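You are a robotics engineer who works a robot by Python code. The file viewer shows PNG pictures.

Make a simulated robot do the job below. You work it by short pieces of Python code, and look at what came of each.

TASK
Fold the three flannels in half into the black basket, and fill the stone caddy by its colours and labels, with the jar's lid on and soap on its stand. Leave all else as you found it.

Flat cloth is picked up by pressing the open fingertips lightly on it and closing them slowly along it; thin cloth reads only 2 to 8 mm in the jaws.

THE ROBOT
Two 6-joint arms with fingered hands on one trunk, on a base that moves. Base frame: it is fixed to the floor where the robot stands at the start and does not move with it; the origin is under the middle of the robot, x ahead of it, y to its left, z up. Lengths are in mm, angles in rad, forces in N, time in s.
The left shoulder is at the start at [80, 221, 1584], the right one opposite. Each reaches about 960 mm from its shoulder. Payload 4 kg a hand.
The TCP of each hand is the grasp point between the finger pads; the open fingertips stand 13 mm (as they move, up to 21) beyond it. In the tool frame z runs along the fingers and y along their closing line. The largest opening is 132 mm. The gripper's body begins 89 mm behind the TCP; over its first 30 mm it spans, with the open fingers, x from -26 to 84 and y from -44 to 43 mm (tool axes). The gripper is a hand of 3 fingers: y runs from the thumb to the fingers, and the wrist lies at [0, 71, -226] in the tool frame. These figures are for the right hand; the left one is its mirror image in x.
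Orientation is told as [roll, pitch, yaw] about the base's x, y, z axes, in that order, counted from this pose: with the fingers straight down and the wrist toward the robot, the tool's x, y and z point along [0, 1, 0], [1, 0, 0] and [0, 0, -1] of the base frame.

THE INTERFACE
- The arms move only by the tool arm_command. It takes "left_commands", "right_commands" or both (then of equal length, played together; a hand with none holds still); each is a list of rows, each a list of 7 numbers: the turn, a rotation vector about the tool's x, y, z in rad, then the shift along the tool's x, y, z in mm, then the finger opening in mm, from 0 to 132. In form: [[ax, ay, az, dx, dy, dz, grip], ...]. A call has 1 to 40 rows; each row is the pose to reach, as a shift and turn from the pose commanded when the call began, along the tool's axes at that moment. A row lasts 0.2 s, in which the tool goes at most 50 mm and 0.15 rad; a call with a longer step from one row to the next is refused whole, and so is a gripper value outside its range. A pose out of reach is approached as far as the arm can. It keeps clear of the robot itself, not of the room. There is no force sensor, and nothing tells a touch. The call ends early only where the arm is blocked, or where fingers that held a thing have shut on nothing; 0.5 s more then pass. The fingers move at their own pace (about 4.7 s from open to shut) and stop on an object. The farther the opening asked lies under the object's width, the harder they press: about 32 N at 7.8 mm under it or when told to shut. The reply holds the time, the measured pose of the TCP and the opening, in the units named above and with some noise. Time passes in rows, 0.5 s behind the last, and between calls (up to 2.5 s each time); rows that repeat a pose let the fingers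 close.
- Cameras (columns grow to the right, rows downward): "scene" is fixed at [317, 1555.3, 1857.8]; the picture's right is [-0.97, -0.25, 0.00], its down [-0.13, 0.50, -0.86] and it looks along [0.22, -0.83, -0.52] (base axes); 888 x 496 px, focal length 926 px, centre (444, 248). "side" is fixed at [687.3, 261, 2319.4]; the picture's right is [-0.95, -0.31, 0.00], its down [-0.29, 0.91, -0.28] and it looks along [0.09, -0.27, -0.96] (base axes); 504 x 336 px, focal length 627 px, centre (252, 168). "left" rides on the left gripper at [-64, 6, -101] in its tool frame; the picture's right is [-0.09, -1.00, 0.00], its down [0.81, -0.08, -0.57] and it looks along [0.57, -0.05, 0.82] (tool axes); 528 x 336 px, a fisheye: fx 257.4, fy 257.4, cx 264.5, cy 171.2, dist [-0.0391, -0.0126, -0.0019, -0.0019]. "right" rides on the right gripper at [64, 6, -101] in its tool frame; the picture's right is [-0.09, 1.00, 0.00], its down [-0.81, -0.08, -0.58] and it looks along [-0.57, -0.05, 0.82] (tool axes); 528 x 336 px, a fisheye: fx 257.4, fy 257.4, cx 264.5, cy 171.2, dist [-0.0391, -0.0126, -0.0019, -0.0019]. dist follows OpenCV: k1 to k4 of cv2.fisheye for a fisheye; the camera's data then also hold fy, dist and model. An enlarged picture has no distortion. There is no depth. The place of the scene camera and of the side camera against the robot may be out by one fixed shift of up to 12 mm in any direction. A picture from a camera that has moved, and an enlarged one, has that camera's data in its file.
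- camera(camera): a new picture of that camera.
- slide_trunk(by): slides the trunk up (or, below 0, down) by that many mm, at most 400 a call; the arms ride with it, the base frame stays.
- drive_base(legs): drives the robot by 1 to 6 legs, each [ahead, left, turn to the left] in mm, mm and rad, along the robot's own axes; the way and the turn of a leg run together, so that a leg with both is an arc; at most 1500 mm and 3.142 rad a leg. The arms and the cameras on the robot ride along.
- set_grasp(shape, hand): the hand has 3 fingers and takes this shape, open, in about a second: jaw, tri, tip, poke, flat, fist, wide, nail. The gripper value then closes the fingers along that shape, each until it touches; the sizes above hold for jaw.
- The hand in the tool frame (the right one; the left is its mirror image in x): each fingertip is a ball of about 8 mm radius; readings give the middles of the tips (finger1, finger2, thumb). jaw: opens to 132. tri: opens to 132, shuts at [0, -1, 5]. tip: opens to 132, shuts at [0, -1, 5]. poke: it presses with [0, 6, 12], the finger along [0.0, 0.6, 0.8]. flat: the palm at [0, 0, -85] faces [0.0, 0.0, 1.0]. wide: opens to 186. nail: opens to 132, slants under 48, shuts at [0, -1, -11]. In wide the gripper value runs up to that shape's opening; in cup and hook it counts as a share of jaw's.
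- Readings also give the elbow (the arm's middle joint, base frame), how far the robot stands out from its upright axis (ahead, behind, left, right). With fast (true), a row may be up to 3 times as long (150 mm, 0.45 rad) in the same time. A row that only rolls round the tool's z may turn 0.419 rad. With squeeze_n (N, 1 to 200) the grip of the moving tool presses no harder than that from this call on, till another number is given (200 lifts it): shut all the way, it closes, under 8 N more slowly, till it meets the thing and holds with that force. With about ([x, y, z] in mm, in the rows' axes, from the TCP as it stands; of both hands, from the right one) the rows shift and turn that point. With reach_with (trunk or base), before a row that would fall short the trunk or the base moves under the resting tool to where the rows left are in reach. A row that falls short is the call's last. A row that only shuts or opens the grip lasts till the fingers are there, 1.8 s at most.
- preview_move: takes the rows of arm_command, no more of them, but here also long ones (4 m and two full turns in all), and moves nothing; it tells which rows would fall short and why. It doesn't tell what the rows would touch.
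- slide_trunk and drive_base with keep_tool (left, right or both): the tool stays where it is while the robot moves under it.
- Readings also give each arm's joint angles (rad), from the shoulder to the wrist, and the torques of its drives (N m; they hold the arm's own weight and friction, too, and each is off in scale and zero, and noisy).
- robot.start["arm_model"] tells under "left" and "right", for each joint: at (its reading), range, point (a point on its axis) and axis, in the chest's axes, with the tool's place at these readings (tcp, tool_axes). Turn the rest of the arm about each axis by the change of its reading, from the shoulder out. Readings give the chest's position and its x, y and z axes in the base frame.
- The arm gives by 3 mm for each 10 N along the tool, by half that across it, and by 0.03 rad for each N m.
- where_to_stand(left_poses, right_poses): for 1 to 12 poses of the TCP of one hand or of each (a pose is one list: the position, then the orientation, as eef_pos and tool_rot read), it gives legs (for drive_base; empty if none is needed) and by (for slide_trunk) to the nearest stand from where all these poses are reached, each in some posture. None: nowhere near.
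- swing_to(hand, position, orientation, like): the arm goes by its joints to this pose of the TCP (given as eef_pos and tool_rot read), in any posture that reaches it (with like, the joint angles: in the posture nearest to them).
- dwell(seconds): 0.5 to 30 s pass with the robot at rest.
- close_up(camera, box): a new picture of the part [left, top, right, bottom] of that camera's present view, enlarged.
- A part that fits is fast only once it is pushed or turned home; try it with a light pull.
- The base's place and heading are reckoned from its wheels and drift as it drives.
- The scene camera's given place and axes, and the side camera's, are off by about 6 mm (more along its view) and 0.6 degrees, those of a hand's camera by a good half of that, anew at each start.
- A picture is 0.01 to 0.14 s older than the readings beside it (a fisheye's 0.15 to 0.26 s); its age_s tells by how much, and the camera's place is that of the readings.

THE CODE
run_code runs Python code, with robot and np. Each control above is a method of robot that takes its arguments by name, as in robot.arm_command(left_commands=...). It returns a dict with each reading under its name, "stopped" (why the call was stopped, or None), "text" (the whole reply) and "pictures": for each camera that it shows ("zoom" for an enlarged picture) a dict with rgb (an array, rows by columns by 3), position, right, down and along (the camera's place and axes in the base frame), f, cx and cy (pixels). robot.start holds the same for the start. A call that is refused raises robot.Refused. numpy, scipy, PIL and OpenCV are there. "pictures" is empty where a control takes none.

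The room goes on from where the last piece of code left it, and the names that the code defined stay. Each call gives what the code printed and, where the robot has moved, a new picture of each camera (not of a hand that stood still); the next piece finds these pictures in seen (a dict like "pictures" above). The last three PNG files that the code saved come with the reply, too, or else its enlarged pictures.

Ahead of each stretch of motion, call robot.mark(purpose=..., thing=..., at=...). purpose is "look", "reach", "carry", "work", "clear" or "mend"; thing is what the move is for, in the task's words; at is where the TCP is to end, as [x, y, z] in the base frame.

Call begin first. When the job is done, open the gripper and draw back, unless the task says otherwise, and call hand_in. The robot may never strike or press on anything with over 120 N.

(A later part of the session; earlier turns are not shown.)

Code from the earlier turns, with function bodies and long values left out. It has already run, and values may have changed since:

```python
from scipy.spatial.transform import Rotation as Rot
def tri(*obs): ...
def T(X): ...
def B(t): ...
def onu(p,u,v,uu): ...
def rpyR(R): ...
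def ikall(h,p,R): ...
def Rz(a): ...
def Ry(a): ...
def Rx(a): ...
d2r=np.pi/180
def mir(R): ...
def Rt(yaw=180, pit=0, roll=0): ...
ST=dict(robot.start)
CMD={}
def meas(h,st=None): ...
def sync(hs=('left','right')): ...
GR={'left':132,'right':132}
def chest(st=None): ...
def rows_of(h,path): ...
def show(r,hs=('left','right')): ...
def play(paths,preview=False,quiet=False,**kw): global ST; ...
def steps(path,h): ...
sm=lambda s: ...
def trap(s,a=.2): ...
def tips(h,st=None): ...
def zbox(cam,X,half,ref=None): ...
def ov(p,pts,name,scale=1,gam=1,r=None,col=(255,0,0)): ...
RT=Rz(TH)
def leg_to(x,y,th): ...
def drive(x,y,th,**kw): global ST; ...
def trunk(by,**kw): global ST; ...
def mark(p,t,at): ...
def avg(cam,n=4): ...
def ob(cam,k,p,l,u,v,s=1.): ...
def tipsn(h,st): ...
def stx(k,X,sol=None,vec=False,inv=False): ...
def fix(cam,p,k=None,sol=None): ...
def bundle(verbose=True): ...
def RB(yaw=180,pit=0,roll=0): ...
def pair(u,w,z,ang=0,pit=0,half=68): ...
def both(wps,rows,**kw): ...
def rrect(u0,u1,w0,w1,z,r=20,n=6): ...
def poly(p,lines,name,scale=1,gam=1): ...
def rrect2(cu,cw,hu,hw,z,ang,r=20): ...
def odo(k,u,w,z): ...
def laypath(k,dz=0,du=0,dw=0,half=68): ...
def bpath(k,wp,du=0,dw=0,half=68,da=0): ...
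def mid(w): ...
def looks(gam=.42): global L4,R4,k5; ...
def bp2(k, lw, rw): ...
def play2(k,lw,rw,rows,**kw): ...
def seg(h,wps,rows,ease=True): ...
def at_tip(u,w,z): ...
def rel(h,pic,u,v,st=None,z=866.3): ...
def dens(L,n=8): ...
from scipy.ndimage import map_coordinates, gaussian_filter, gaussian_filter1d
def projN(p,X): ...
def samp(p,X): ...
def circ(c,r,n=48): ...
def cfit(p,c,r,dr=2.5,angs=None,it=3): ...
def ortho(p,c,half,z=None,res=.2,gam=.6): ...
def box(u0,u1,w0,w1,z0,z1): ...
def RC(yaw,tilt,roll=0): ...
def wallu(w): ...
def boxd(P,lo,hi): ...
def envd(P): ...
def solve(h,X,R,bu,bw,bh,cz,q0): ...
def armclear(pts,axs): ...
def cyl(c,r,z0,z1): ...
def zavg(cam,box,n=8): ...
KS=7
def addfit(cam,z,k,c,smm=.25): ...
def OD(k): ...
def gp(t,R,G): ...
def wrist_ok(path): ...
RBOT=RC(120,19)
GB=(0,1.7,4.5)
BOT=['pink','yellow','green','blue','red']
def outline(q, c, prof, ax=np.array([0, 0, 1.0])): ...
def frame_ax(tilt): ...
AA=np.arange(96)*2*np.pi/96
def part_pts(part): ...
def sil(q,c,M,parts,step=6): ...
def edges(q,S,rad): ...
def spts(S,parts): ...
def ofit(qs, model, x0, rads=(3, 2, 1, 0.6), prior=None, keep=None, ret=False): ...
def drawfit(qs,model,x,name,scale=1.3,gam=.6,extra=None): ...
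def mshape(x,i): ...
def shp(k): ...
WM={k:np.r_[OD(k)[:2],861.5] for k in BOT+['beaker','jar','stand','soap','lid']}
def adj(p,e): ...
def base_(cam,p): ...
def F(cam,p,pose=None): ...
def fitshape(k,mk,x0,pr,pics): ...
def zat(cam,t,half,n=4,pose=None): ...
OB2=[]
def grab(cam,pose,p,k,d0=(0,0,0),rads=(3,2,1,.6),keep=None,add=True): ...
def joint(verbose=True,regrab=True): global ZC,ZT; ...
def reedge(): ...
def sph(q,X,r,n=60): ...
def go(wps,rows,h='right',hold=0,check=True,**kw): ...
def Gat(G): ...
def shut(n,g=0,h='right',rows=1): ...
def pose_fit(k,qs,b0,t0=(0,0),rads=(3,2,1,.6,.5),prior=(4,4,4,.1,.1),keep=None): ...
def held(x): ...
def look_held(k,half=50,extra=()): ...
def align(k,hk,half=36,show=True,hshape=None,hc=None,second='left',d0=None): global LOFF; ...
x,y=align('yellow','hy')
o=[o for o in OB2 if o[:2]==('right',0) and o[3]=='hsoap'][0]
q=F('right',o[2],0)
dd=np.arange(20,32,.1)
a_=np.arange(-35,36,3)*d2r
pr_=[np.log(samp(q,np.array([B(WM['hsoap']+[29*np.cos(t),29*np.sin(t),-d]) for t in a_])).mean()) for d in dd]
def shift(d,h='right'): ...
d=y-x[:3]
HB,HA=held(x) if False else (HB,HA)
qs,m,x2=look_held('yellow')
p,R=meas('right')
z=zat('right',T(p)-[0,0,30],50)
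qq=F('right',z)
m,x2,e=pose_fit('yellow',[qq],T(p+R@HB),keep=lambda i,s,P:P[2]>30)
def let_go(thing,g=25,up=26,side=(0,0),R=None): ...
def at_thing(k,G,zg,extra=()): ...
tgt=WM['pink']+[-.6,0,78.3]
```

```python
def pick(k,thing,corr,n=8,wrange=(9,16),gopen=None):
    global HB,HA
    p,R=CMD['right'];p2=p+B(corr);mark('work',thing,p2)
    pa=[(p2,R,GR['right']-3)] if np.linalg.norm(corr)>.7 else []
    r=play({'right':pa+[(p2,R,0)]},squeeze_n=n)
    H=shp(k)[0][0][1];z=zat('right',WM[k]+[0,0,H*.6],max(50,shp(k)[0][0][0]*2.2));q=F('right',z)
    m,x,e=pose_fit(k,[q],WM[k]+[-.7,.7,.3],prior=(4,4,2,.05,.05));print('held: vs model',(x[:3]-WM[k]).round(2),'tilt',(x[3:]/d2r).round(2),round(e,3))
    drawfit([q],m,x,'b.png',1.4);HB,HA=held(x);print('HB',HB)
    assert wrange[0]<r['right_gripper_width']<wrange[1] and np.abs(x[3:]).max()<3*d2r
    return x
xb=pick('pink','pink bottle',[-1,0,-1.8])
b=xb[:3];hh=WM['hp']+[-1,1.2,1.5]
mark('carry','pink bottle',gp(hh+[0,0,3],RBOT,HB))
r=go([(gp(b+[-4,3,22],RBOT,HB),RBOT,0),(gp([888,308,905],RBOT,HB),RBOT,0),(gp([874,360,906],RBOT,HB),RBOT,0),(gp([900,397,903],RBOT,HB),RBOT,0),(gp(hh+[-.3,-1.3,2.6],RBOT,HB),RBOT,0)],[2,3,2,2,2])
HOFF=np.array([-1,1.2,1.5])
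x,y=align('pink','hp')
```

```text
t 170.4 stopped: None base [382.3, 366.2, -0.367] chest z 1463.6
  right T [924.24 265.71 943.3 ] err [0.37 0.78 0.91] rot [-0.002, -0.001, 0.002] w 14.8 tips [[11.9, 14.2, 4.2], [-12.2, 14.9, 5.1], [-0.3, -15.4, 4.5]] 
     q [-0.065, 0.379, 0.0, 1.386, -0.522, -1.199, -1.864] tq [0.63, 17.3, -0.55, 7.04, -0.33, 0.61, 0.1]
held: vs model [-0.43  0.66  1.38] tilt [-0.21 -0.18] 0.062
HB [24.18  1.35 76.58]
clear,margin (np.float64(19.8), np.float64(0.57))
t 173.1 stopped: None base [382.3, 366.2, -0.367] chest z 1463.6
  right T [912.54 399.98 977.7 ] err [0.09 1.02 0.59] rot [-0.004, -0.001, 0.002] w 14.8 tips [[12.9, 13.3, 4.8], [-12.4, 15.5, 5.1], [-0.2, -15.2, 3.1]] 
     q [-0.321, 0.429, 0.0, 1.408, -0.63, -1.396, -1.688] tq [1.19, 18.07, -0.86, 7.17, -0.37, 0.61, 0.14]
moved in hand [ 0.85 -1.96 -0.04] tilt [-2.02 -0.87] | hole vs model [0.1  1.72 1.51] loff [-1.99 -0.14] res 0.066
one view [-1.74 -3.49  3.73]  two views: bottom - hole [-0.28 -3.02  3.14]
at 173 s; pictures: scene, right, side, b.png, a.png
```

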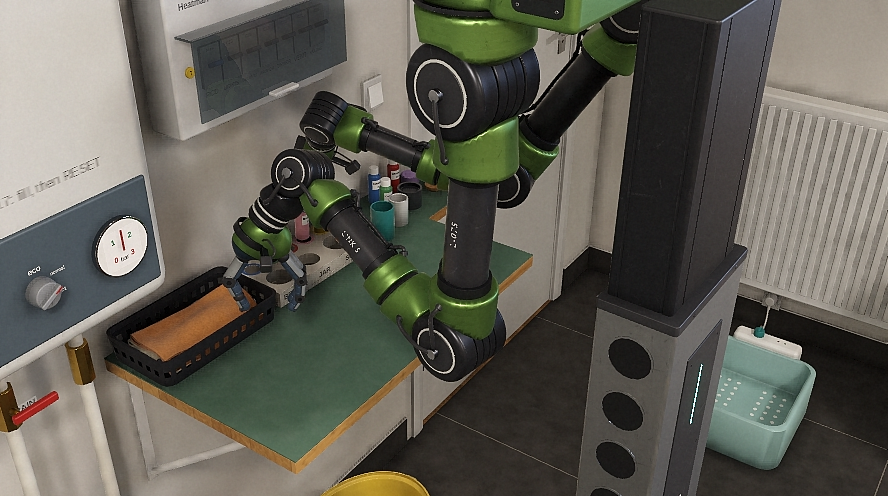

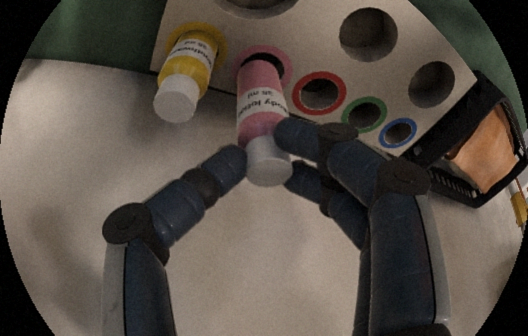

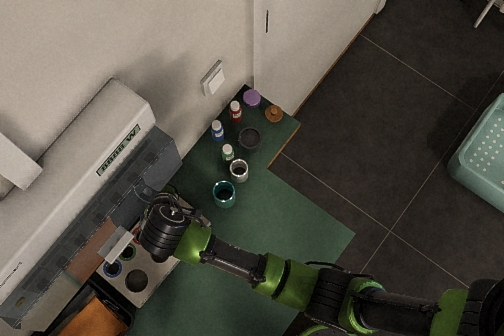

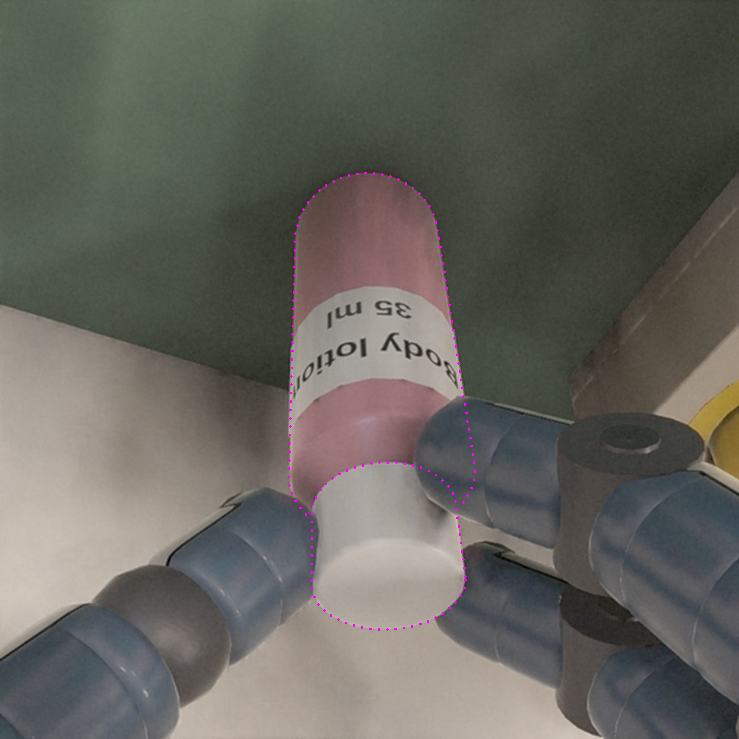

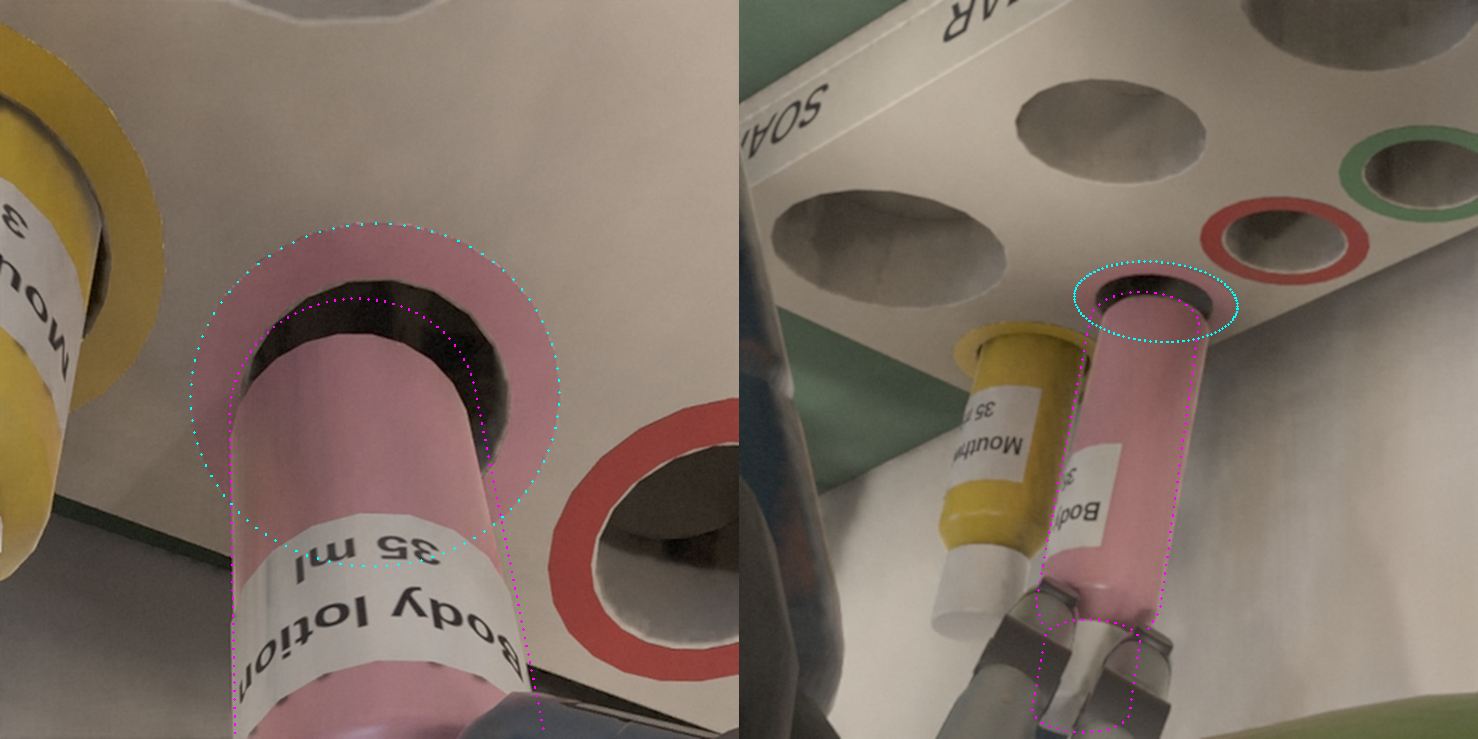

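```python
def refit_held(k,show=False):
    global HB,HA
    p,R=meas('right');H=shp(k)[0][0][1];b=T(p+R@HB);a=RT.T@R@HA;piv=b+a*(H-7)
    z=zat('right',b+a*H*.55,max(50,H*.5+15),4);q=F('right',z);best=None
    ex=RT.T@R[:,0];ex[2]=0;ex/=np.linalg.norm(ex);ey=np.array([-ex[1],ex[0],0])
    for dx,dy in[(0,0),(-3,0),(-6,0),(-9,0),(3,0),(-3,3),(-3,-3),(-6,3),(-6,-3)]:
        b2=b+dx*ex+dy*ey;a2=(piv-b2)/np.linalg.norm(piv-b2);b2=piv-a2*(H-7)
        m,x,e=pose_fit(k,[q],b2,[-a2[1],a2[0]],rads=(2.5,1.5,.7,.5))
        c,M,parts=m(x,0);sc=q['f']/np.linalg.norm(c-q['position']);S=sil(q,c,M,parts);ee,n,w=edges(q,S,max(2,.5*sc))
        score=(w*(np.abs(((np.array([s[5] for s in S])-ee)*n).sum(1))/sc<.25)).mean()
        if best is None or score>best[0]: best=(score,x)
        if score>.8: break
    x=best[1];print('refit score',round(best[0],2),'moved',(x[:3]-b).round(2),'tilt',(x[3:]/d2r).round(2));HB,HA=held(x)
    if show: drawfit([q],m,x,'b.png',1.6)
    return x
x=refit_held('pink',True);LOFF=np.array([-.85,.38])
x,y=align('pink','hp')
```

```text
refit score 0.67 moved [ 4.91 -0.38 -0.3 ] tilt [-0.99 -3.6 ]
moved in hand [-0.01 -0.04  0.13] tilt [-0.96 -3.66] | hole vs model [0.27 1.8  1.15] loff [-2.85  0.15] res 0.078
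one view [ 3.82 -1.45  2.85]  two views: bottom - hole [ 3.6  -1.56  3.36]
at 173 s; pictures: b.png, a.png
```

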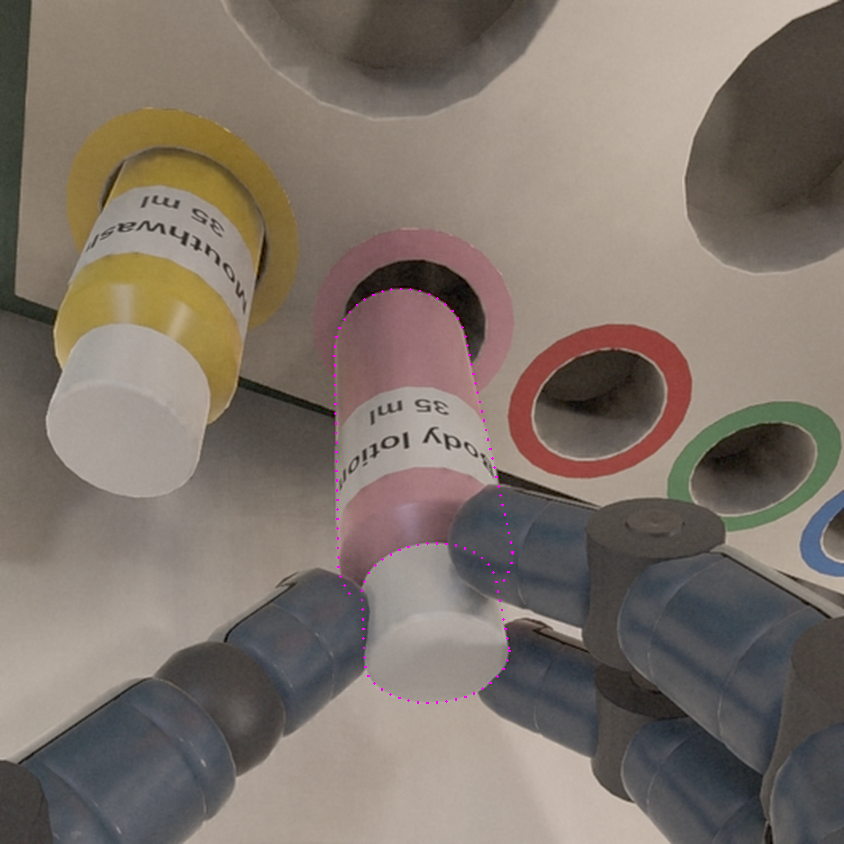

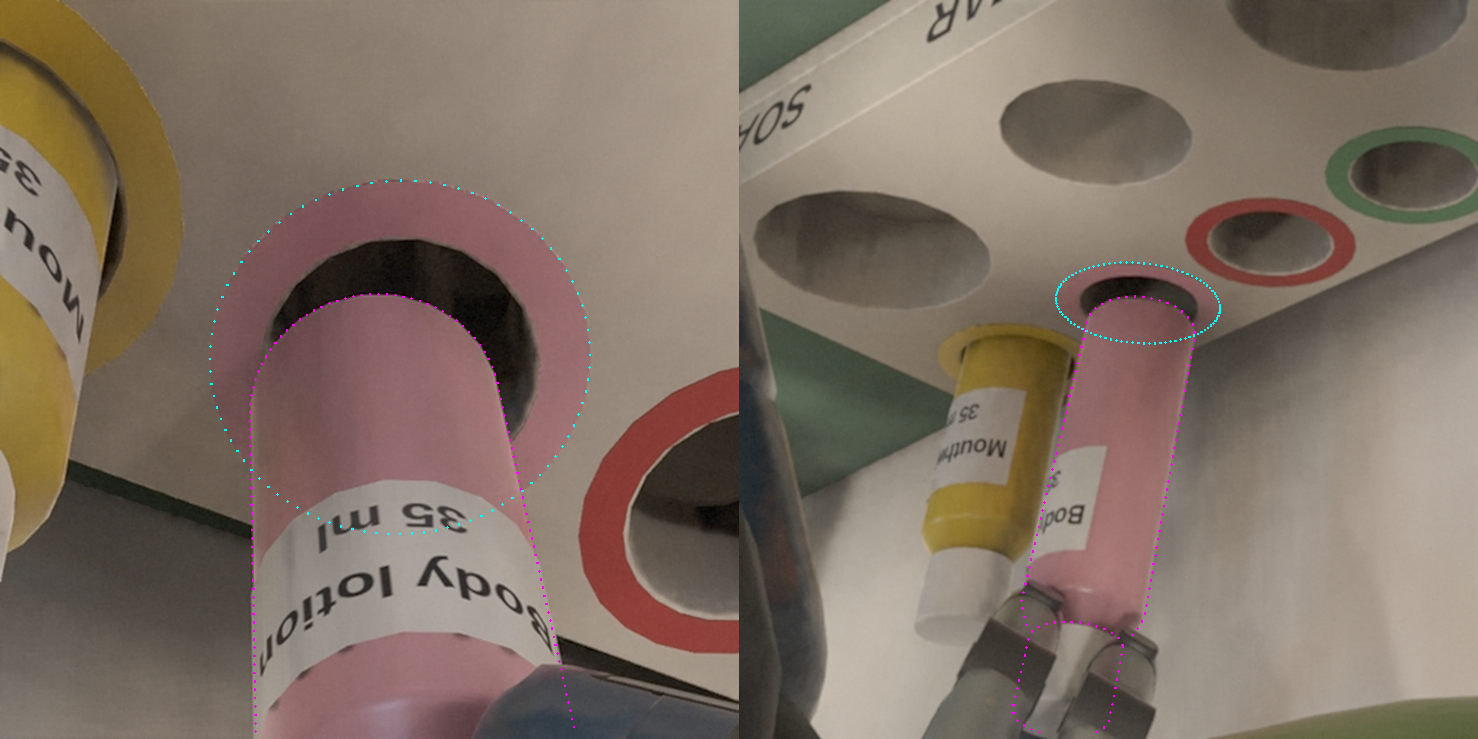

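```python
def insert(thing,x,y,depth=24.4,fr=(.25,.5,.8),rows=(2,2,3),zs=(1.6,-5)):
    p,R=meas('right');hb=R.T@(B(x[:3])-p)
    pc,Rc=CMD['right'];b=T(pc+Rc@hb)+(y-x[:3]);wps=[]
    for f_,dz in zip(fr,(zs[0],zs[1],-depth)):
        Rn=Rot.from_rotvec(-f_*(RT@np.r_[x[3:5],0])).as_matrix()@Rc;wps.append((gp(b+[0,0,dz],Rn,hb),Rn,0))
    mark('carry',thing,wps[-1][0]);r=go(wps,list(rows))
    p,R=meas('right');print('bottom - hole by readings',(T(p+R@hb)-y).round(2));return hb
def check_in(k,hb,y,hmin=30):
    p,R=meas('right');H=shp(k)[0][0][1];z=zat('right',y+[0,0,H*.35],max(50,H*.5+15));qq=F('right',z)
    m,x2,e=pose_fit(k,[qq],y-[0,0,23.7],keep=lambda i,s,P:P[2]>hmin);print('seated fit vs hole',(x2[:3]-y).round(1),(x2[3:]/d2r).round(1),round(e,3));drawfit([qq],m,x2,'a.png',1.6)
hb=insert('pink bottle',x,y);check_in('pink',hb,y)
```

```text
clear,margin (np.float64(18.3), np.float64(0.61))
t 174.9 stopped: None base [382.3, 366.2, -0.367] chest z 1463.7
  right T [913.57 400.37 951.2 ] err [0.59 0.93 1.67] rot [-0.006, 0.0, 0.002] w 14.8 tips [[12.9, 13.3, 4.8], [-11.6, 14.9, 5.2], [-0.2, -15.2, 3.1]] 
     q [-0.311, 0.454, 0.0, 1.307, -0.606, -1.367, -1.672] tq [0.7, 17.26, -0.45, 6.3, -0.14, 0.44, 0.04]
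bottom - hole by readings [  0.49  -0.3  -23.33]
seated fit vs hole [  2.9   0.5 -23.3] [ 0.2 -2.5] 0.049
at 175 s; pictures: scene, right, side, a.png
```

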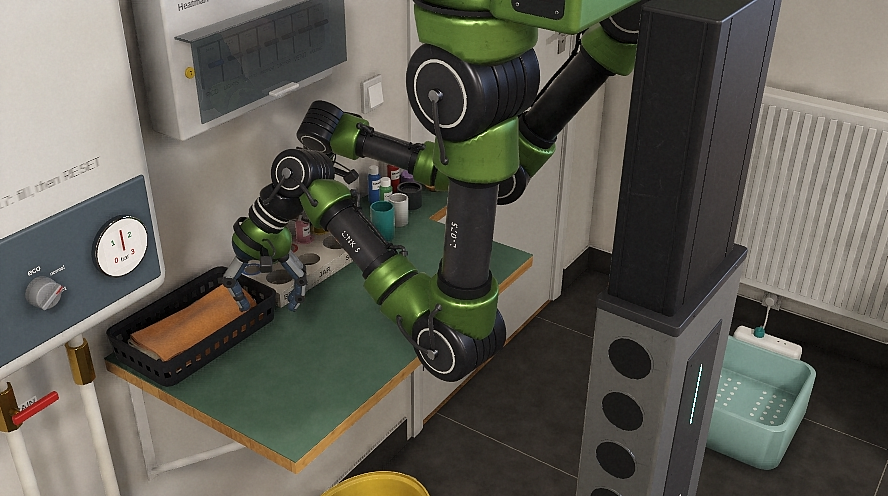

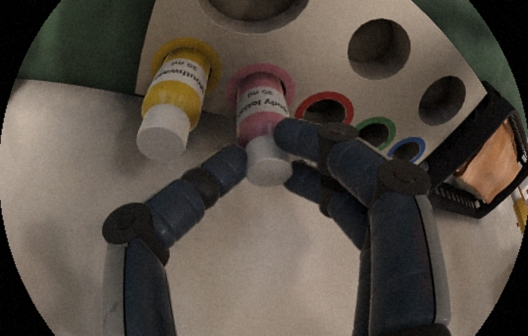

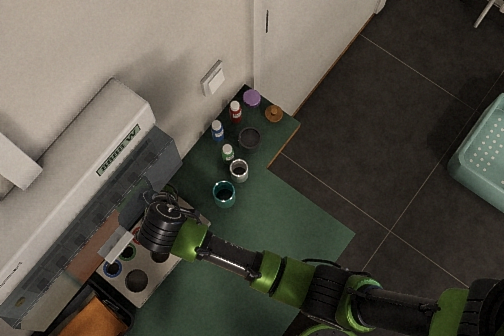

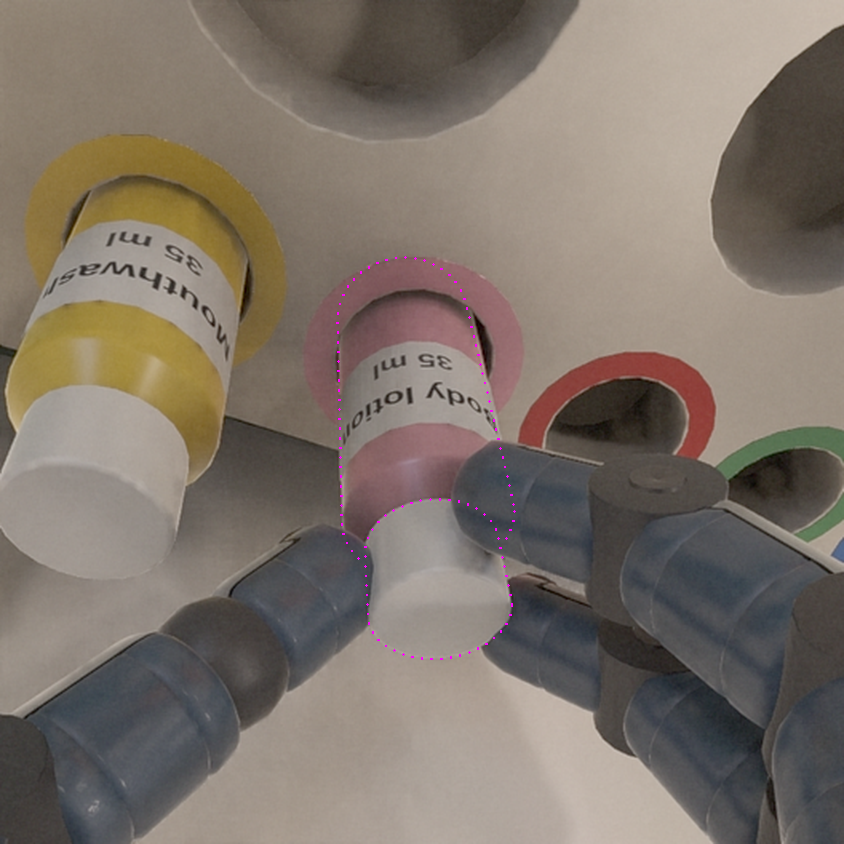

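```python
NOW={k:WM[k].copy() for k in BOT+['beaker','jar','stand','soap','lid']}
NOW['yellow']=WM['hy']-[0,0,23.6];NOW['pink']=WM['hp']-[0,0,23.6]
def cyld(P,c,r,z0,z1):
    dr=np.hypot(P[:,0]-c[0],P[:,1]-c[1])-r;dz=np.maximum(z0-P[:,2],P[:,2]-z1)
    return np.where((dr<0)&(dz<0),np.maximum(dr,dz),np.hypot(np.maximum(dr,0),np.maximum(dz,0)))
def handsph(g):
    o=max(g,12)/2
    S=[(0,33,-180,44),(0,-12,-126,44),(0,-45,-90,16),(64,6,-101,26),(0,-42-o*.8,-41,12),(0,-33-o*.9,-27,10),(0,-22-o,-14,10),(0,-15-o,-5,8.5),(0,-9-o,4,8.5)]
    for x_ in(-12,12): S+=[(x_,8+o,5,8),(x_,17+o,-2,8),(x_*1.3,26+o,-10,9.5),(x_*1.3,40+o*.8,-41,12)]
    return np.array(S,float)
def env2(P):
    Pt=np.array([T(stx(KS,B(p))) for p in P]);d=envd(Pt)
    return dict(zip(['wall','fuse','cover','handle','switch','shelf'],d.T))
def clear(path,skip=(),heldk=None,hb=None,ha=None,hole=None):
    out={};pp=[(CMD['right'][0],CMD['right'][1],GR['right'])]+list(path)
    for i,(p,R,g) in enumerate(pp):
        S=handsph(g);P=np.array([T(p+R@s[:3]) for s in S]);D={k:(v-S[:,3]).min() for k,v in env2(P).items()}
        def things(P,rr,tag=''):
            for k,c in NOW.items():
                if k in skip or k==heldk: continue
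                for part in shp(k):
                    r_=max(a for a,_ in part);hs=[h for _,h in part];D[tag+k]=min(D.get(tag+k,99),(cyld(P,c,r_,c[2]+min(hs),c[2]+max(hs)-(3 if k in BOT and r_>12 else 0))-rr).min())
            D[tag+'caddy']=(boxd(P,[812,324,860],[939,573,893.5])-rr).min()
        things(P,S[:,3])
        if heldk:
            r_=max(a for part in shp(heldk) for a,_ in part);b=p+R@hb;a=R@ha;e1=np.cross(a,[1,0,0]);e1/=np.linalg.norm(e1);e2=np.cross(a,e1)
            P=np.array([T(b+a*h+r_*(np.cos(t)*e1+np.sin(t)*e2)) for h in(0,shp(heldk)[0][0][1]*.4,shp(heldk)[0][0][1]*.75) for t in AA[::6]]);things(P,0,'held-')
        for k,v in D.items():
            if v<out.get(k,(99,))[0]: out[k]=(round(float(v),1),i)
    return {k:v for k,v in sorted(out.items(),key=lambda kv:kv[1]) if v[0]<25}
# dry run: from the pose after letting go
sv=(CMD['right'],GR['right']);CMD['right']=(sv[0][0]+B([-2,0,28]),sv[0][1]);GR['right']=25
tgt=WM['red']+[-.8,0,78.2]
wpsR=[(gp([895,330,992],RBOT,GB),RBOT,25),(gp([905,160,988],RBOT,GB),RBOT,25),(gp(tgt+[-9,3,25],RBOT,GB),RBOT,25),(gp(tgt+[-1,0,11],RBOT,GB),RBOT,25),(gp(tgt,RBOT,GB),RBOT,25)]
pa=seg('right',wpsR,[3,4,3,1,2]);print(steps(pa,'right'),wrist_ok(pa),clear(pa))
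CMD['right'],GR['right']=sv
```

```text
(np.float64(47.18489269080508), 0.025449955138416053) (np.float64(10.8), np.float64(0.58)) {'red': (2.6, 13), 'switch': (5.0, 11), 'pink': (13.1, 0), 'wall': (13.1, 13), 'blue': (14.1, 13), 'yellow': (16.1, 1)}
at 175 s; pictures: none, as the robot has not moved
```

```python
t=np.array([962,88,1130.])
za=zat('scene',t,70);zb=zat('side',t,70)
qa,qb=F('scene',za),F('side',zb)
ov(qa,[],'a.png',1.2,.9);ov(qb,[],'b.png',2,.9)
```

```text
at 175 s; pictures: a.png, b.png
```

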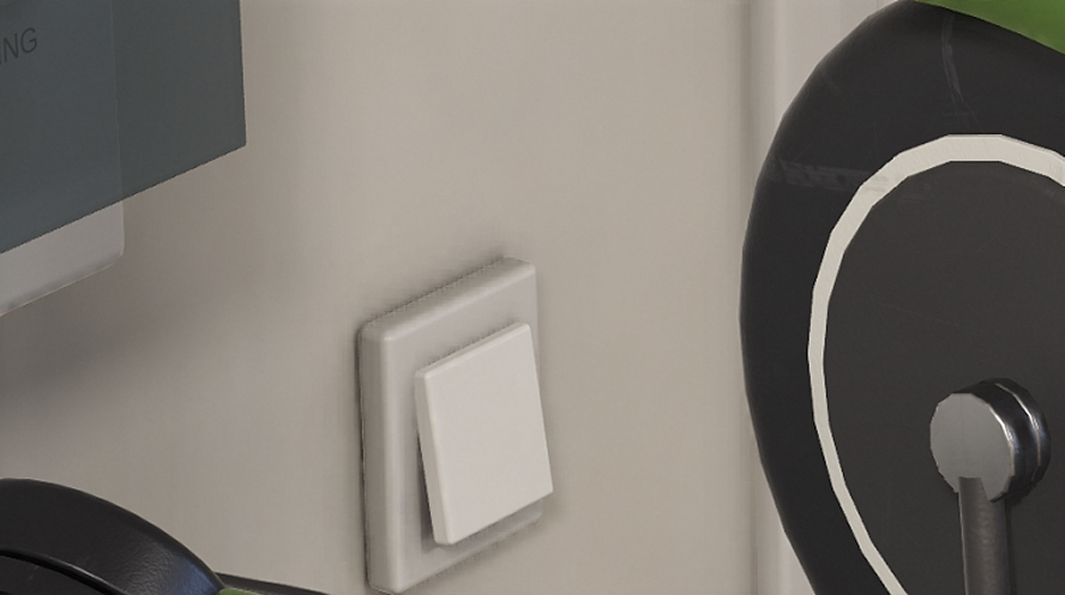

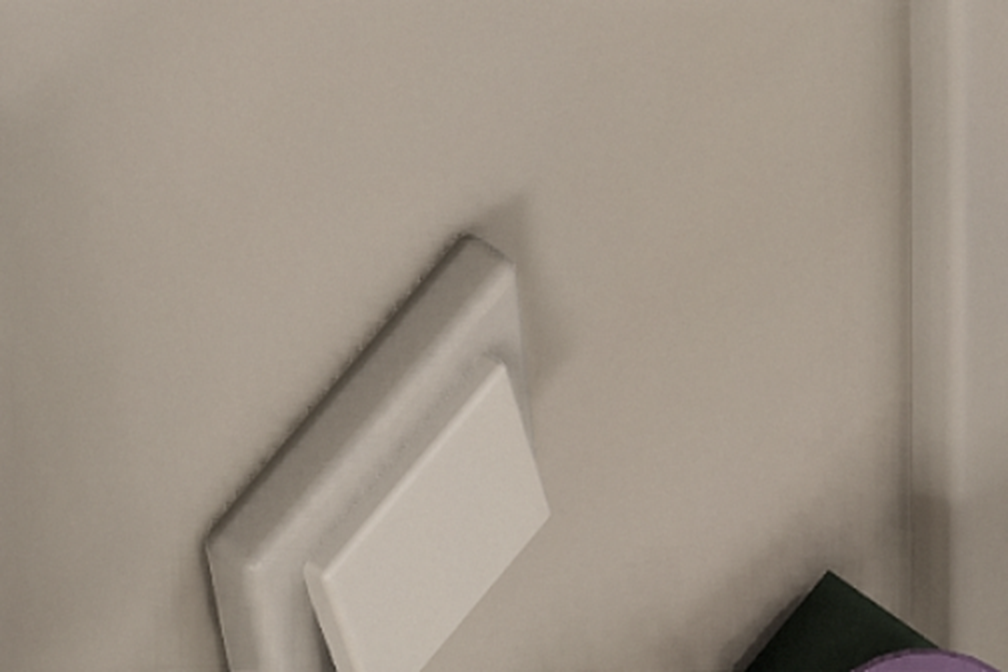

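```python
for nm,a,b in[('rocker bottom right',(553,491),(550,513)),('rocker top right',(528,325),(505,366)),('rocker top left',(426,376),(327,577)),('frame top left',(384,338),(255,568)),('frame top right',(535,266),(515,265)),('frame wall left',(361,328),(207,547))]:
    X=tri((qa,a[0]/1.2,a[1]/1.2),(qb,b[0]/2,b[1]/2));print(nm,'odom',T(X[0]).round(1),'true',T(stx(KS,X[0])).round(1),X[1])
print('cover corner',T(onu(qa,245/1.2,145/1.2,826)) if False else '')
```

```text
rocker bottom right odom [ 955.2   89.4 1078.8] true [ 947.6   87.9 1078.8] [0.3, 0.3]
rocker top right odom [ 961.6   89.7 1123. ] true [ 954.    88.2 1123. ] [0.6, 0.6]
rocker top left odom [ 960.2  132.2 1122.6] true [ 952.8  130.7 1122.6] [0.6, 0.6]
frame top left odom [ 965.5  141.4 1134.4] true [ 958.2  139.8 1134.4] [0.9, 0.9]
frame top right odom [ 966.8   80.2 1134.9] true [ 959.2   78.7 1134.9] [0.5, 0.5]
frame wall left odom [ 972.   143.4 1136.2] true [ 964.7  141.9 1136.2] [0.3, 0.3]
cover corner
at 175 s; pictures: none, as the robot has not moved
```

```python
p,R=meas('left');zz=zat('scene',T(p+R@[0,20,-125]),260,3);q=F('scene',zz)
BS=[(0,-16,-105,29),(0,15,-105,29),(0,-5,-135,36),(0,15,-158,36),(0,35,-182,38),(0,71,-226,42),(-64,6,-101,22)]
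poly(q,[sph(q,p+R@np.array(s[:3]),s[3]) for s in BS],'a.png',1.6,.7)
p,R=meas('right');zz=zat('side',T(p+R@[0,20,-125]),200,3);q=F('side',zz)
poly(q,[sph(q,p+R@(np.array(s[:3])*[-1,1,1]),s[3]) for s in BS],'b.png',2.2,.6)
```

```text
at 175 s; pictures: a.png, b.png
```

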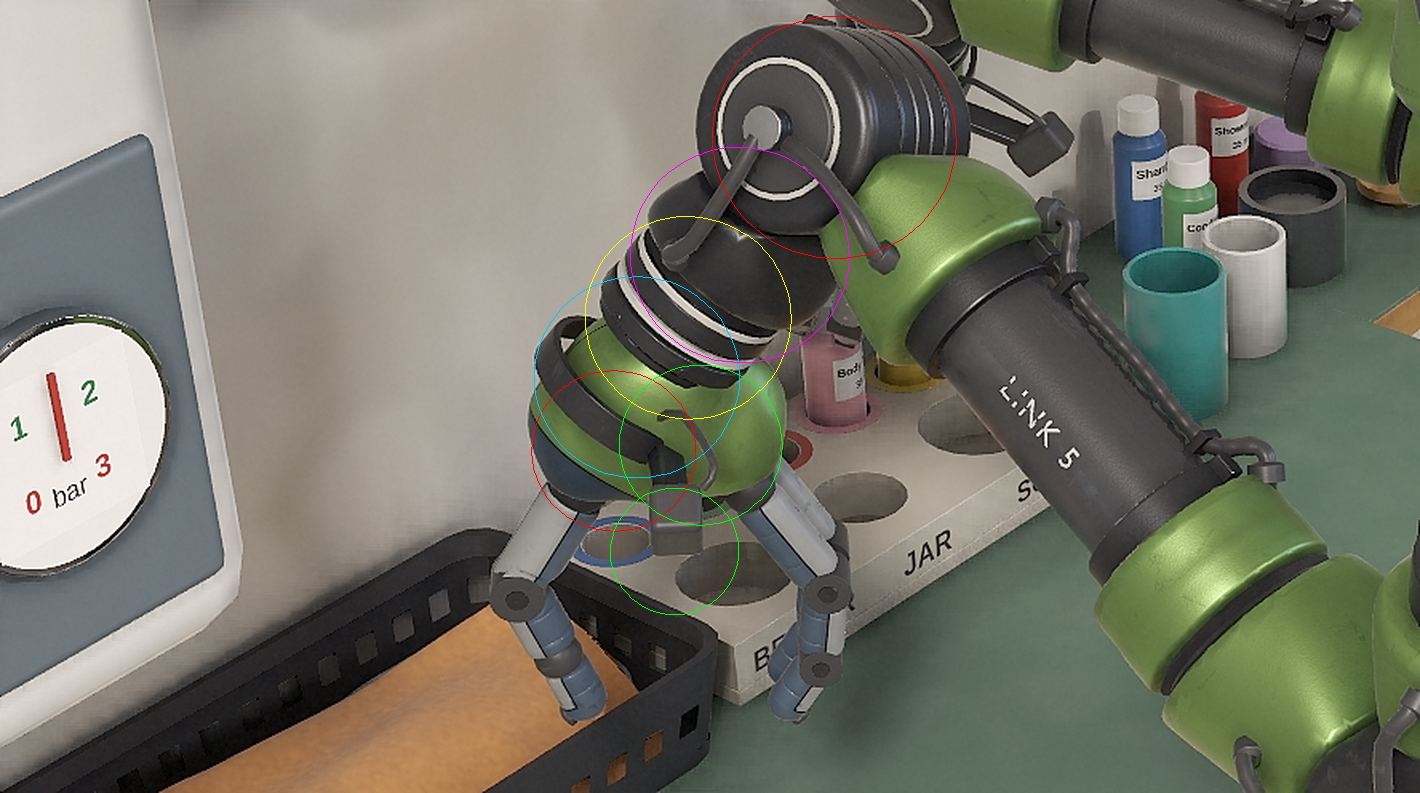

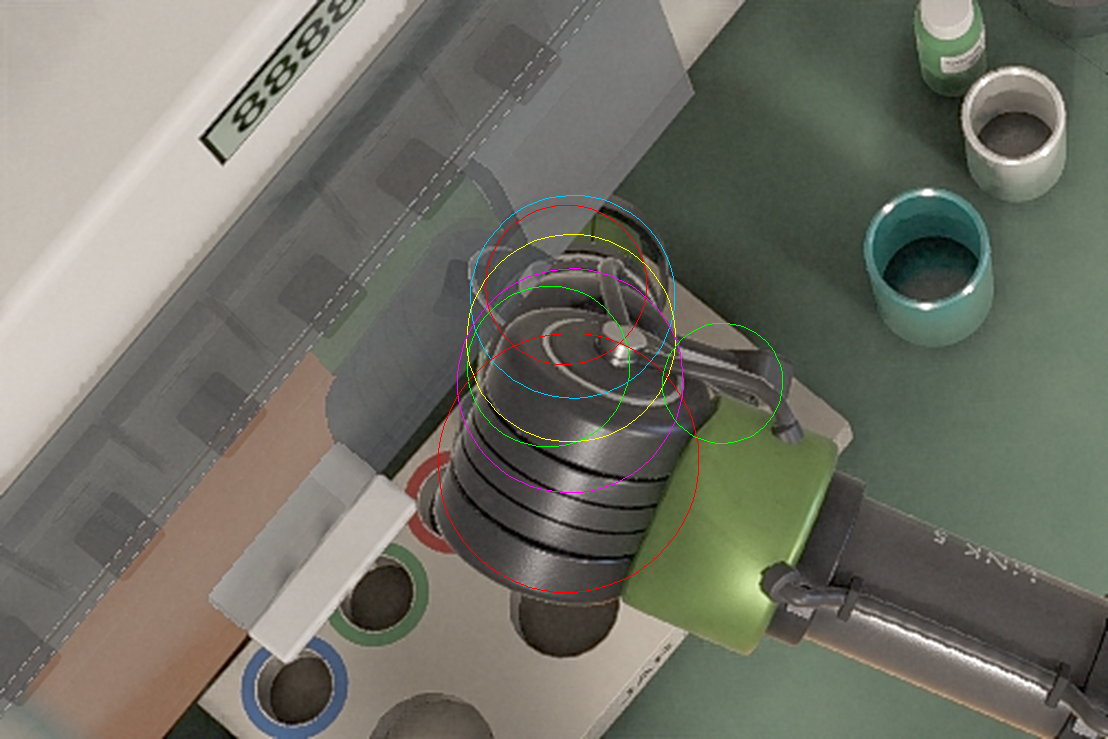

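```python
def envd(P):
    P=np.atleast_2d(P)
    sw=np.minimum(np.minimum(boxd(P,[957,76,1064],[970,143,1137]),boxd(P,[947,87,1076],[970,132,1100])),boxd(P,[950,87,1100],[970,132,1125]))
    return np.stack([wallu(P[:,1])-P[:,0],boxd(P,[865,318,1226],[970,692,1500]),boxd(P,[820,325,1260],[870,692,1400]),boxd(P,[806,470,1260],[830,545,1285]),sw,boxd(P,[500,127,820],[970,862,861])],1)
def handsph(g):
    o=max(g,12)/2
    S=[(0,-16,-105,31),(0,15,-105,30),(0,-7,-130,36),(0,15,-158,36),(0,35,-182,38),(64,6,-101,24),(0,-36-o*.4,-65,12),(0,-42-o*.8,-41,12),(0,-33-o*.9,-27,10),(0,-22-o,-14,10),(0,-15-o,-5,8.5),(0,-9-o,4,8.5)]
    for x_ in(-12,12): S+=[(x_,8+o,5,8),(x_,17+o,-2,8),(x_*1.3,26+o,-10,9.5),(x_*1.3,40+o*.8,-41,12)]
    return np.array(S,float)
def go(wps,rows,h='right',hold=0,dry=False,skip=(),heldk=None,lim=4,**kw):
    pa=seg(h,wps,rows);pa+=[pa[-1]]*hold
    s=steps(pa,h);c=wrist_ok(pa);cl=clear(pa,skip,heldk,HB if heldk else None,HA if heldk else None);print('steps',np.round(s,2),'arm',[float(v) for v in c],cl)
    assert s[0]<49.9 and s[1]<.149,s
    assert c[0]>4 and all(v[0]>lim for k,v in cl.items() if k!='held-caddy')
    if not dry: return play({h:pa},**kw)
let_go('pink bottle',side=(-2,0),up=28)
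tgt=WM['red']+[-.8,0,78.2]
mark('reach','red bottle',gp(tgt,RBOT,GB))
r=go([(gp([893,330,992],RBOT,GB),RBOT,25),(gp([900,160,986],RBOT,GB),RBOT,25),(gp(tgt+[-9,3,25],RBOT,GB),RBOT,25),(gp(tgt+[-1,0,11],RBOT,GB),RBOT,25),(gp(tgt,RBOT,GB),RBOT,25)],[3,4,3,1,2],skip=('red',))
xb=at_thing('red',GB,78)
```

```text
steps [47.15  0.03] arm [11.5, 0.58] {'pink': (13.1, 0), 'wall': (13.1, 13), 'blue': (14.1, 13), 'yellow': (16.1, 1)}
t 180.5 stopped: None base [382.3, 366.2, -0.367] chest z 1463.6
  right T [937.05  80.05 945.4 ] err [0.47 0.5  1.31] rot [0.002, 0.002, 0.002] w 25.6 tips [[12.3, 19.8, 5.5], [-11.8, 19.6, 5.0], [-0.3, -20.6, 3.9]] 
     q [0.279, 0.48, 0.0, 1.236, -0.314, -1.018, -2.189] tq [-0.19, 17.14, -0.14, 7.48, -0.1, 0.6, -0.06]
thing vs model [-2.02  0.65  2.23] res 0.135 | grasp point - target [ 1.68 -0.15 -0.71]
at 180 s; pictures: scene, right, side, a.png
```

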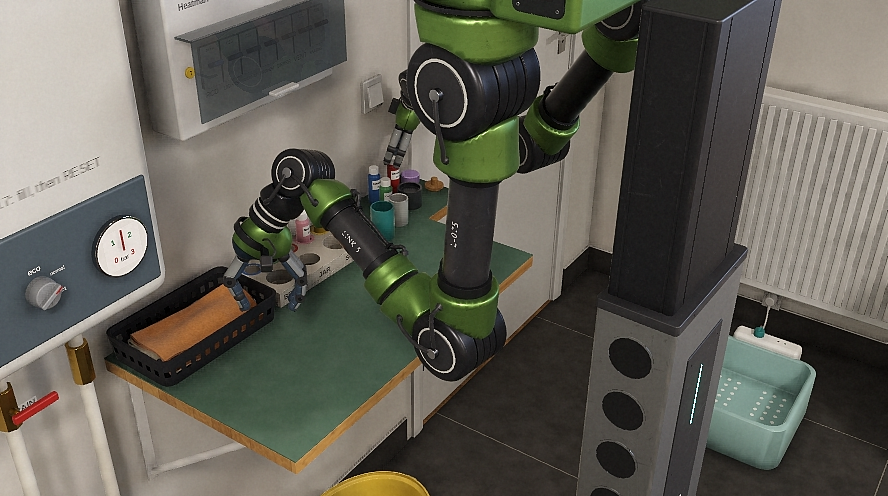

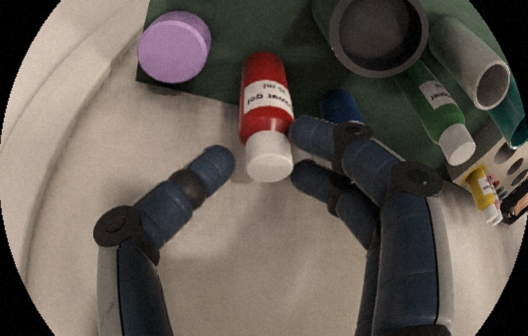

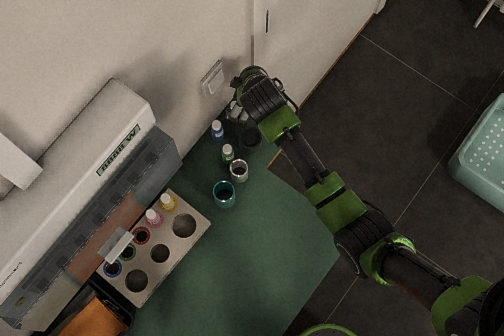

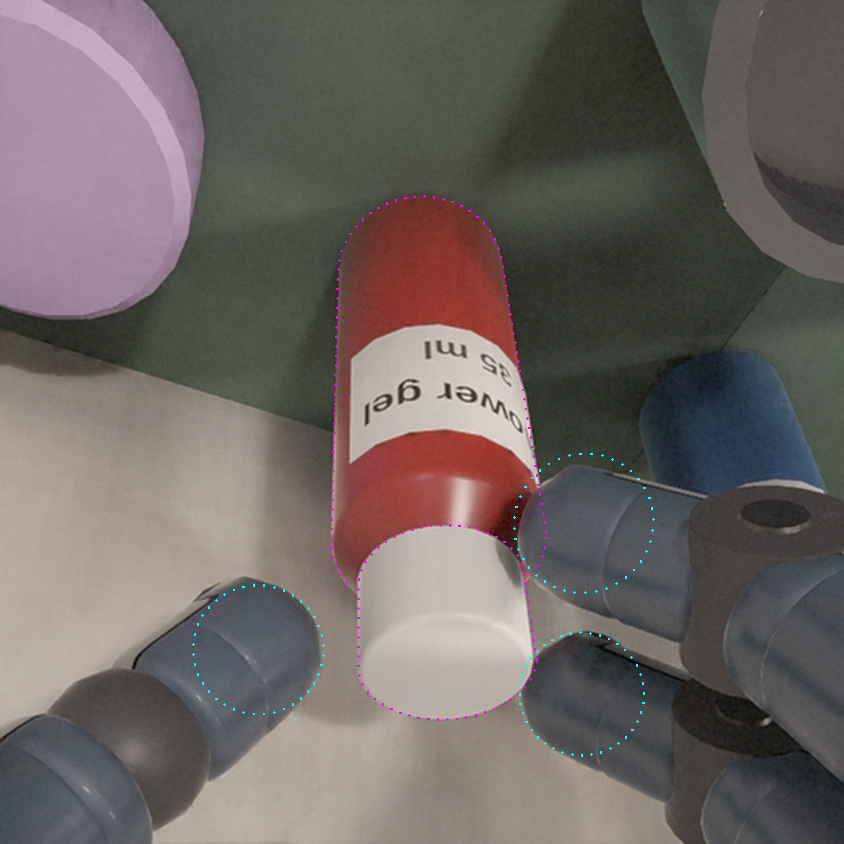

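```python
def at_thing(k,G,zg):
    H=shp(k)[0][0][1]
    z=zat('right',WM[k]+[0,0,H*.6],max(50,shp(k)[0][0][0]*2.2));q=F('right',z)
    m,x,e=pose_fit(k,[q],WM[k]+[-.7,.7,1],prior=(4,4,2,.02,.02))
    c=x[:3]+RT.T@frame_ax(x[3:5])[:,2]*zg;d=Gat(G)-c
    print('thing vs model',(x[:3]-WM[k]).round(2),'tilt',(x[3:]/d2r).round(2),'res',round(e,3),'| grasp point - target',d.round(2),'HB',held(x)[0])
    p,R=meas('right');drawfit([q],m,x,'a.png',1.6,extra=[[sph(q,p+R@t,8,40) for t in np.array(ST['right_fingertips'])]])
    return d
d=at_thing('red',GB,78)
```

```text
thing vs model [-2.    0.88  2.  ] tilt [0.18 0.26] res 0.005 | grasp point - target [ 1.31 -0.14 -0.48] HB [26.3   2.71 77.43]
at 180 s; pictures: a.png
```

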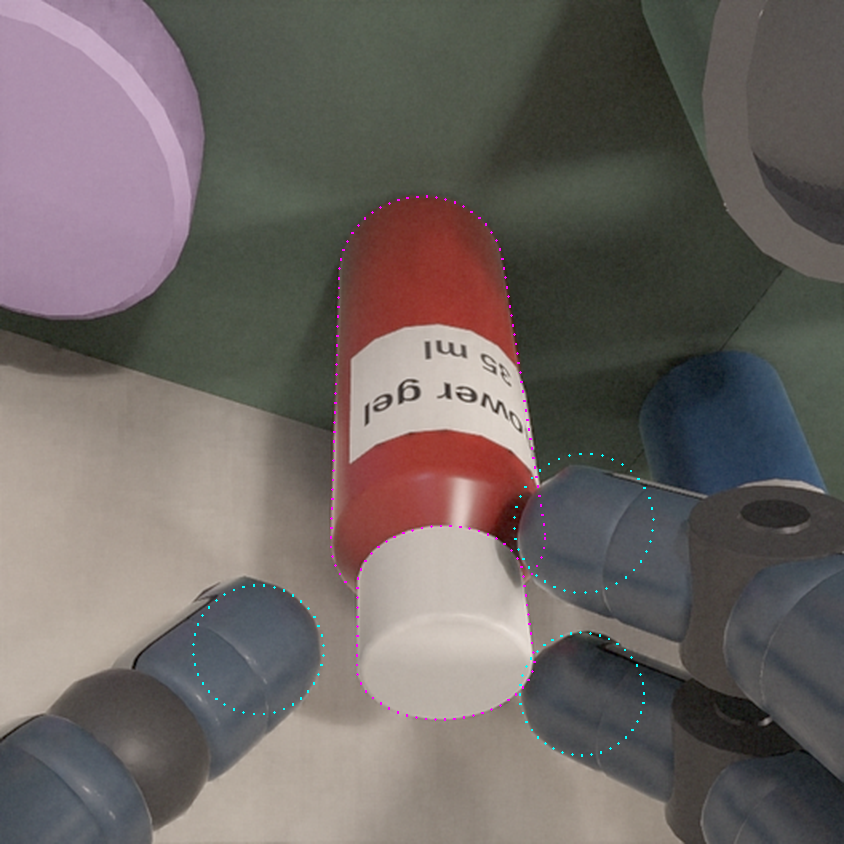

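```python
xb=pick('red','red bottle',[-1.1,.1,.5])
b=xb[:3];hh=WM['hr']+[-.3,1.6,1.3]
def W_(pts,R=None): R=RBOT if R is None else R;return [(gp(p,R,HB),R,0) for p in pts]
wps=W_([b+[-5,0,20],[912,92,930],[888,135,961],[880,205,958],[884,262,925],[876,320,906],[872,400,905],[897,443,903],hh+[-1,-1,2.8]]);rows=[2,2,2,2,2,2,2,2,2]
go(wps,rows,heldk='red',dry=True)
mark('carry','red bottle',wps[-1][0])
r=go(wps,rows,heldk='red')
HOFF=np.array([0,1.6,1.3]);LOFF=np.array([-2,.2])
x=refit_held('red');x,y=align('red','hr')
```

```text
t 182.2 stopped: None base [382.3, 366.2, -0.367] chest z 1463.6
  right T [936.01  80.83 945.4 ] err [0.53 1.17 0.81] rot [0.002, 0.002, 0.002] w 14.7 tips [[11.7, 13.7, 4.4], [-11.9, 13.7, 4.4], [-0.1, -14.5, 3.2]] 
     q [0.279, 0.476, 0.0, 1.241, -0.314, -1.021, -2.189] tq [0.32, 18.35, -0.02, 7.5, -0.09, 0.7, 0.09]
held: vs model [-0.32 -0.06  1.47] tilt [-0.71 -1.02] 0.072
HB [25.05 -0.15 78.41]
steps [41.5  0. ] arm [15.5, 0.53] {'held-caddy': (3.0, 18), 'held-green': (13.0, 8), 'held-pink': (14.0, 15), 'held-yellow': (14.9, 13), 'wall': (16.7, 0), 'blue': (18.3, 0), 'held-beaker': (18.6, 10), 'held-stand': (19.4, 3), 'held-soap': (23.7, 0), 'pink': (24.6, 18)}
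steps [41.5  0. ] arm [15.5, 0.53] {'held-caddy': (3.0, 18), 'held-green': (13.0, 8), 'held-pink': (14.0, 15), 'held-yellow': (14.9, 13), 'wall': (16.7, 0), 'blue': (18.3, 0), 'held-beaker': (18.6, 10), 'held-stand': (19.4, 3), 'held-soap': (23.7, 0), 'pink': (24.6, 18)}
t 187.1 stopped: None base [382.3, 366.2, -0.367] chest z 1463.6
  right T [911.94 449.74 979.6 ] err [0.25 0.64 0.47] rot [0.002, 0.002, 0.002] w 13.9 tips [[11.7, 13.7, 4.4], [-11.9, 13.7, 4.4], [1.0, -15.1, 3.9]] 
     q [-0.405, 0.48, 0.0, 1.335, -0.66, -1.429, -1.607] tq [0.78, 17.82, -0.6, 7.56, -0.31, 0.58, -0.07]
refit score 0.64 moved [ 1.32  1.44 -0.4 ] tilt [ 0.25 -1.57]
moved in hand [0.02 0.01 0.03] tilt [ 0.26 -1.64] | hole vs model [-1.33  0.46  1.74] loff [-0.38 -0.1 ] res 0.065
one view [1.44 2.3  2.5 ]  two views: bottom - hole [1.43 2.31 2.45]
at 187 s; pictures: scene, right, side, b.png, a.png
```

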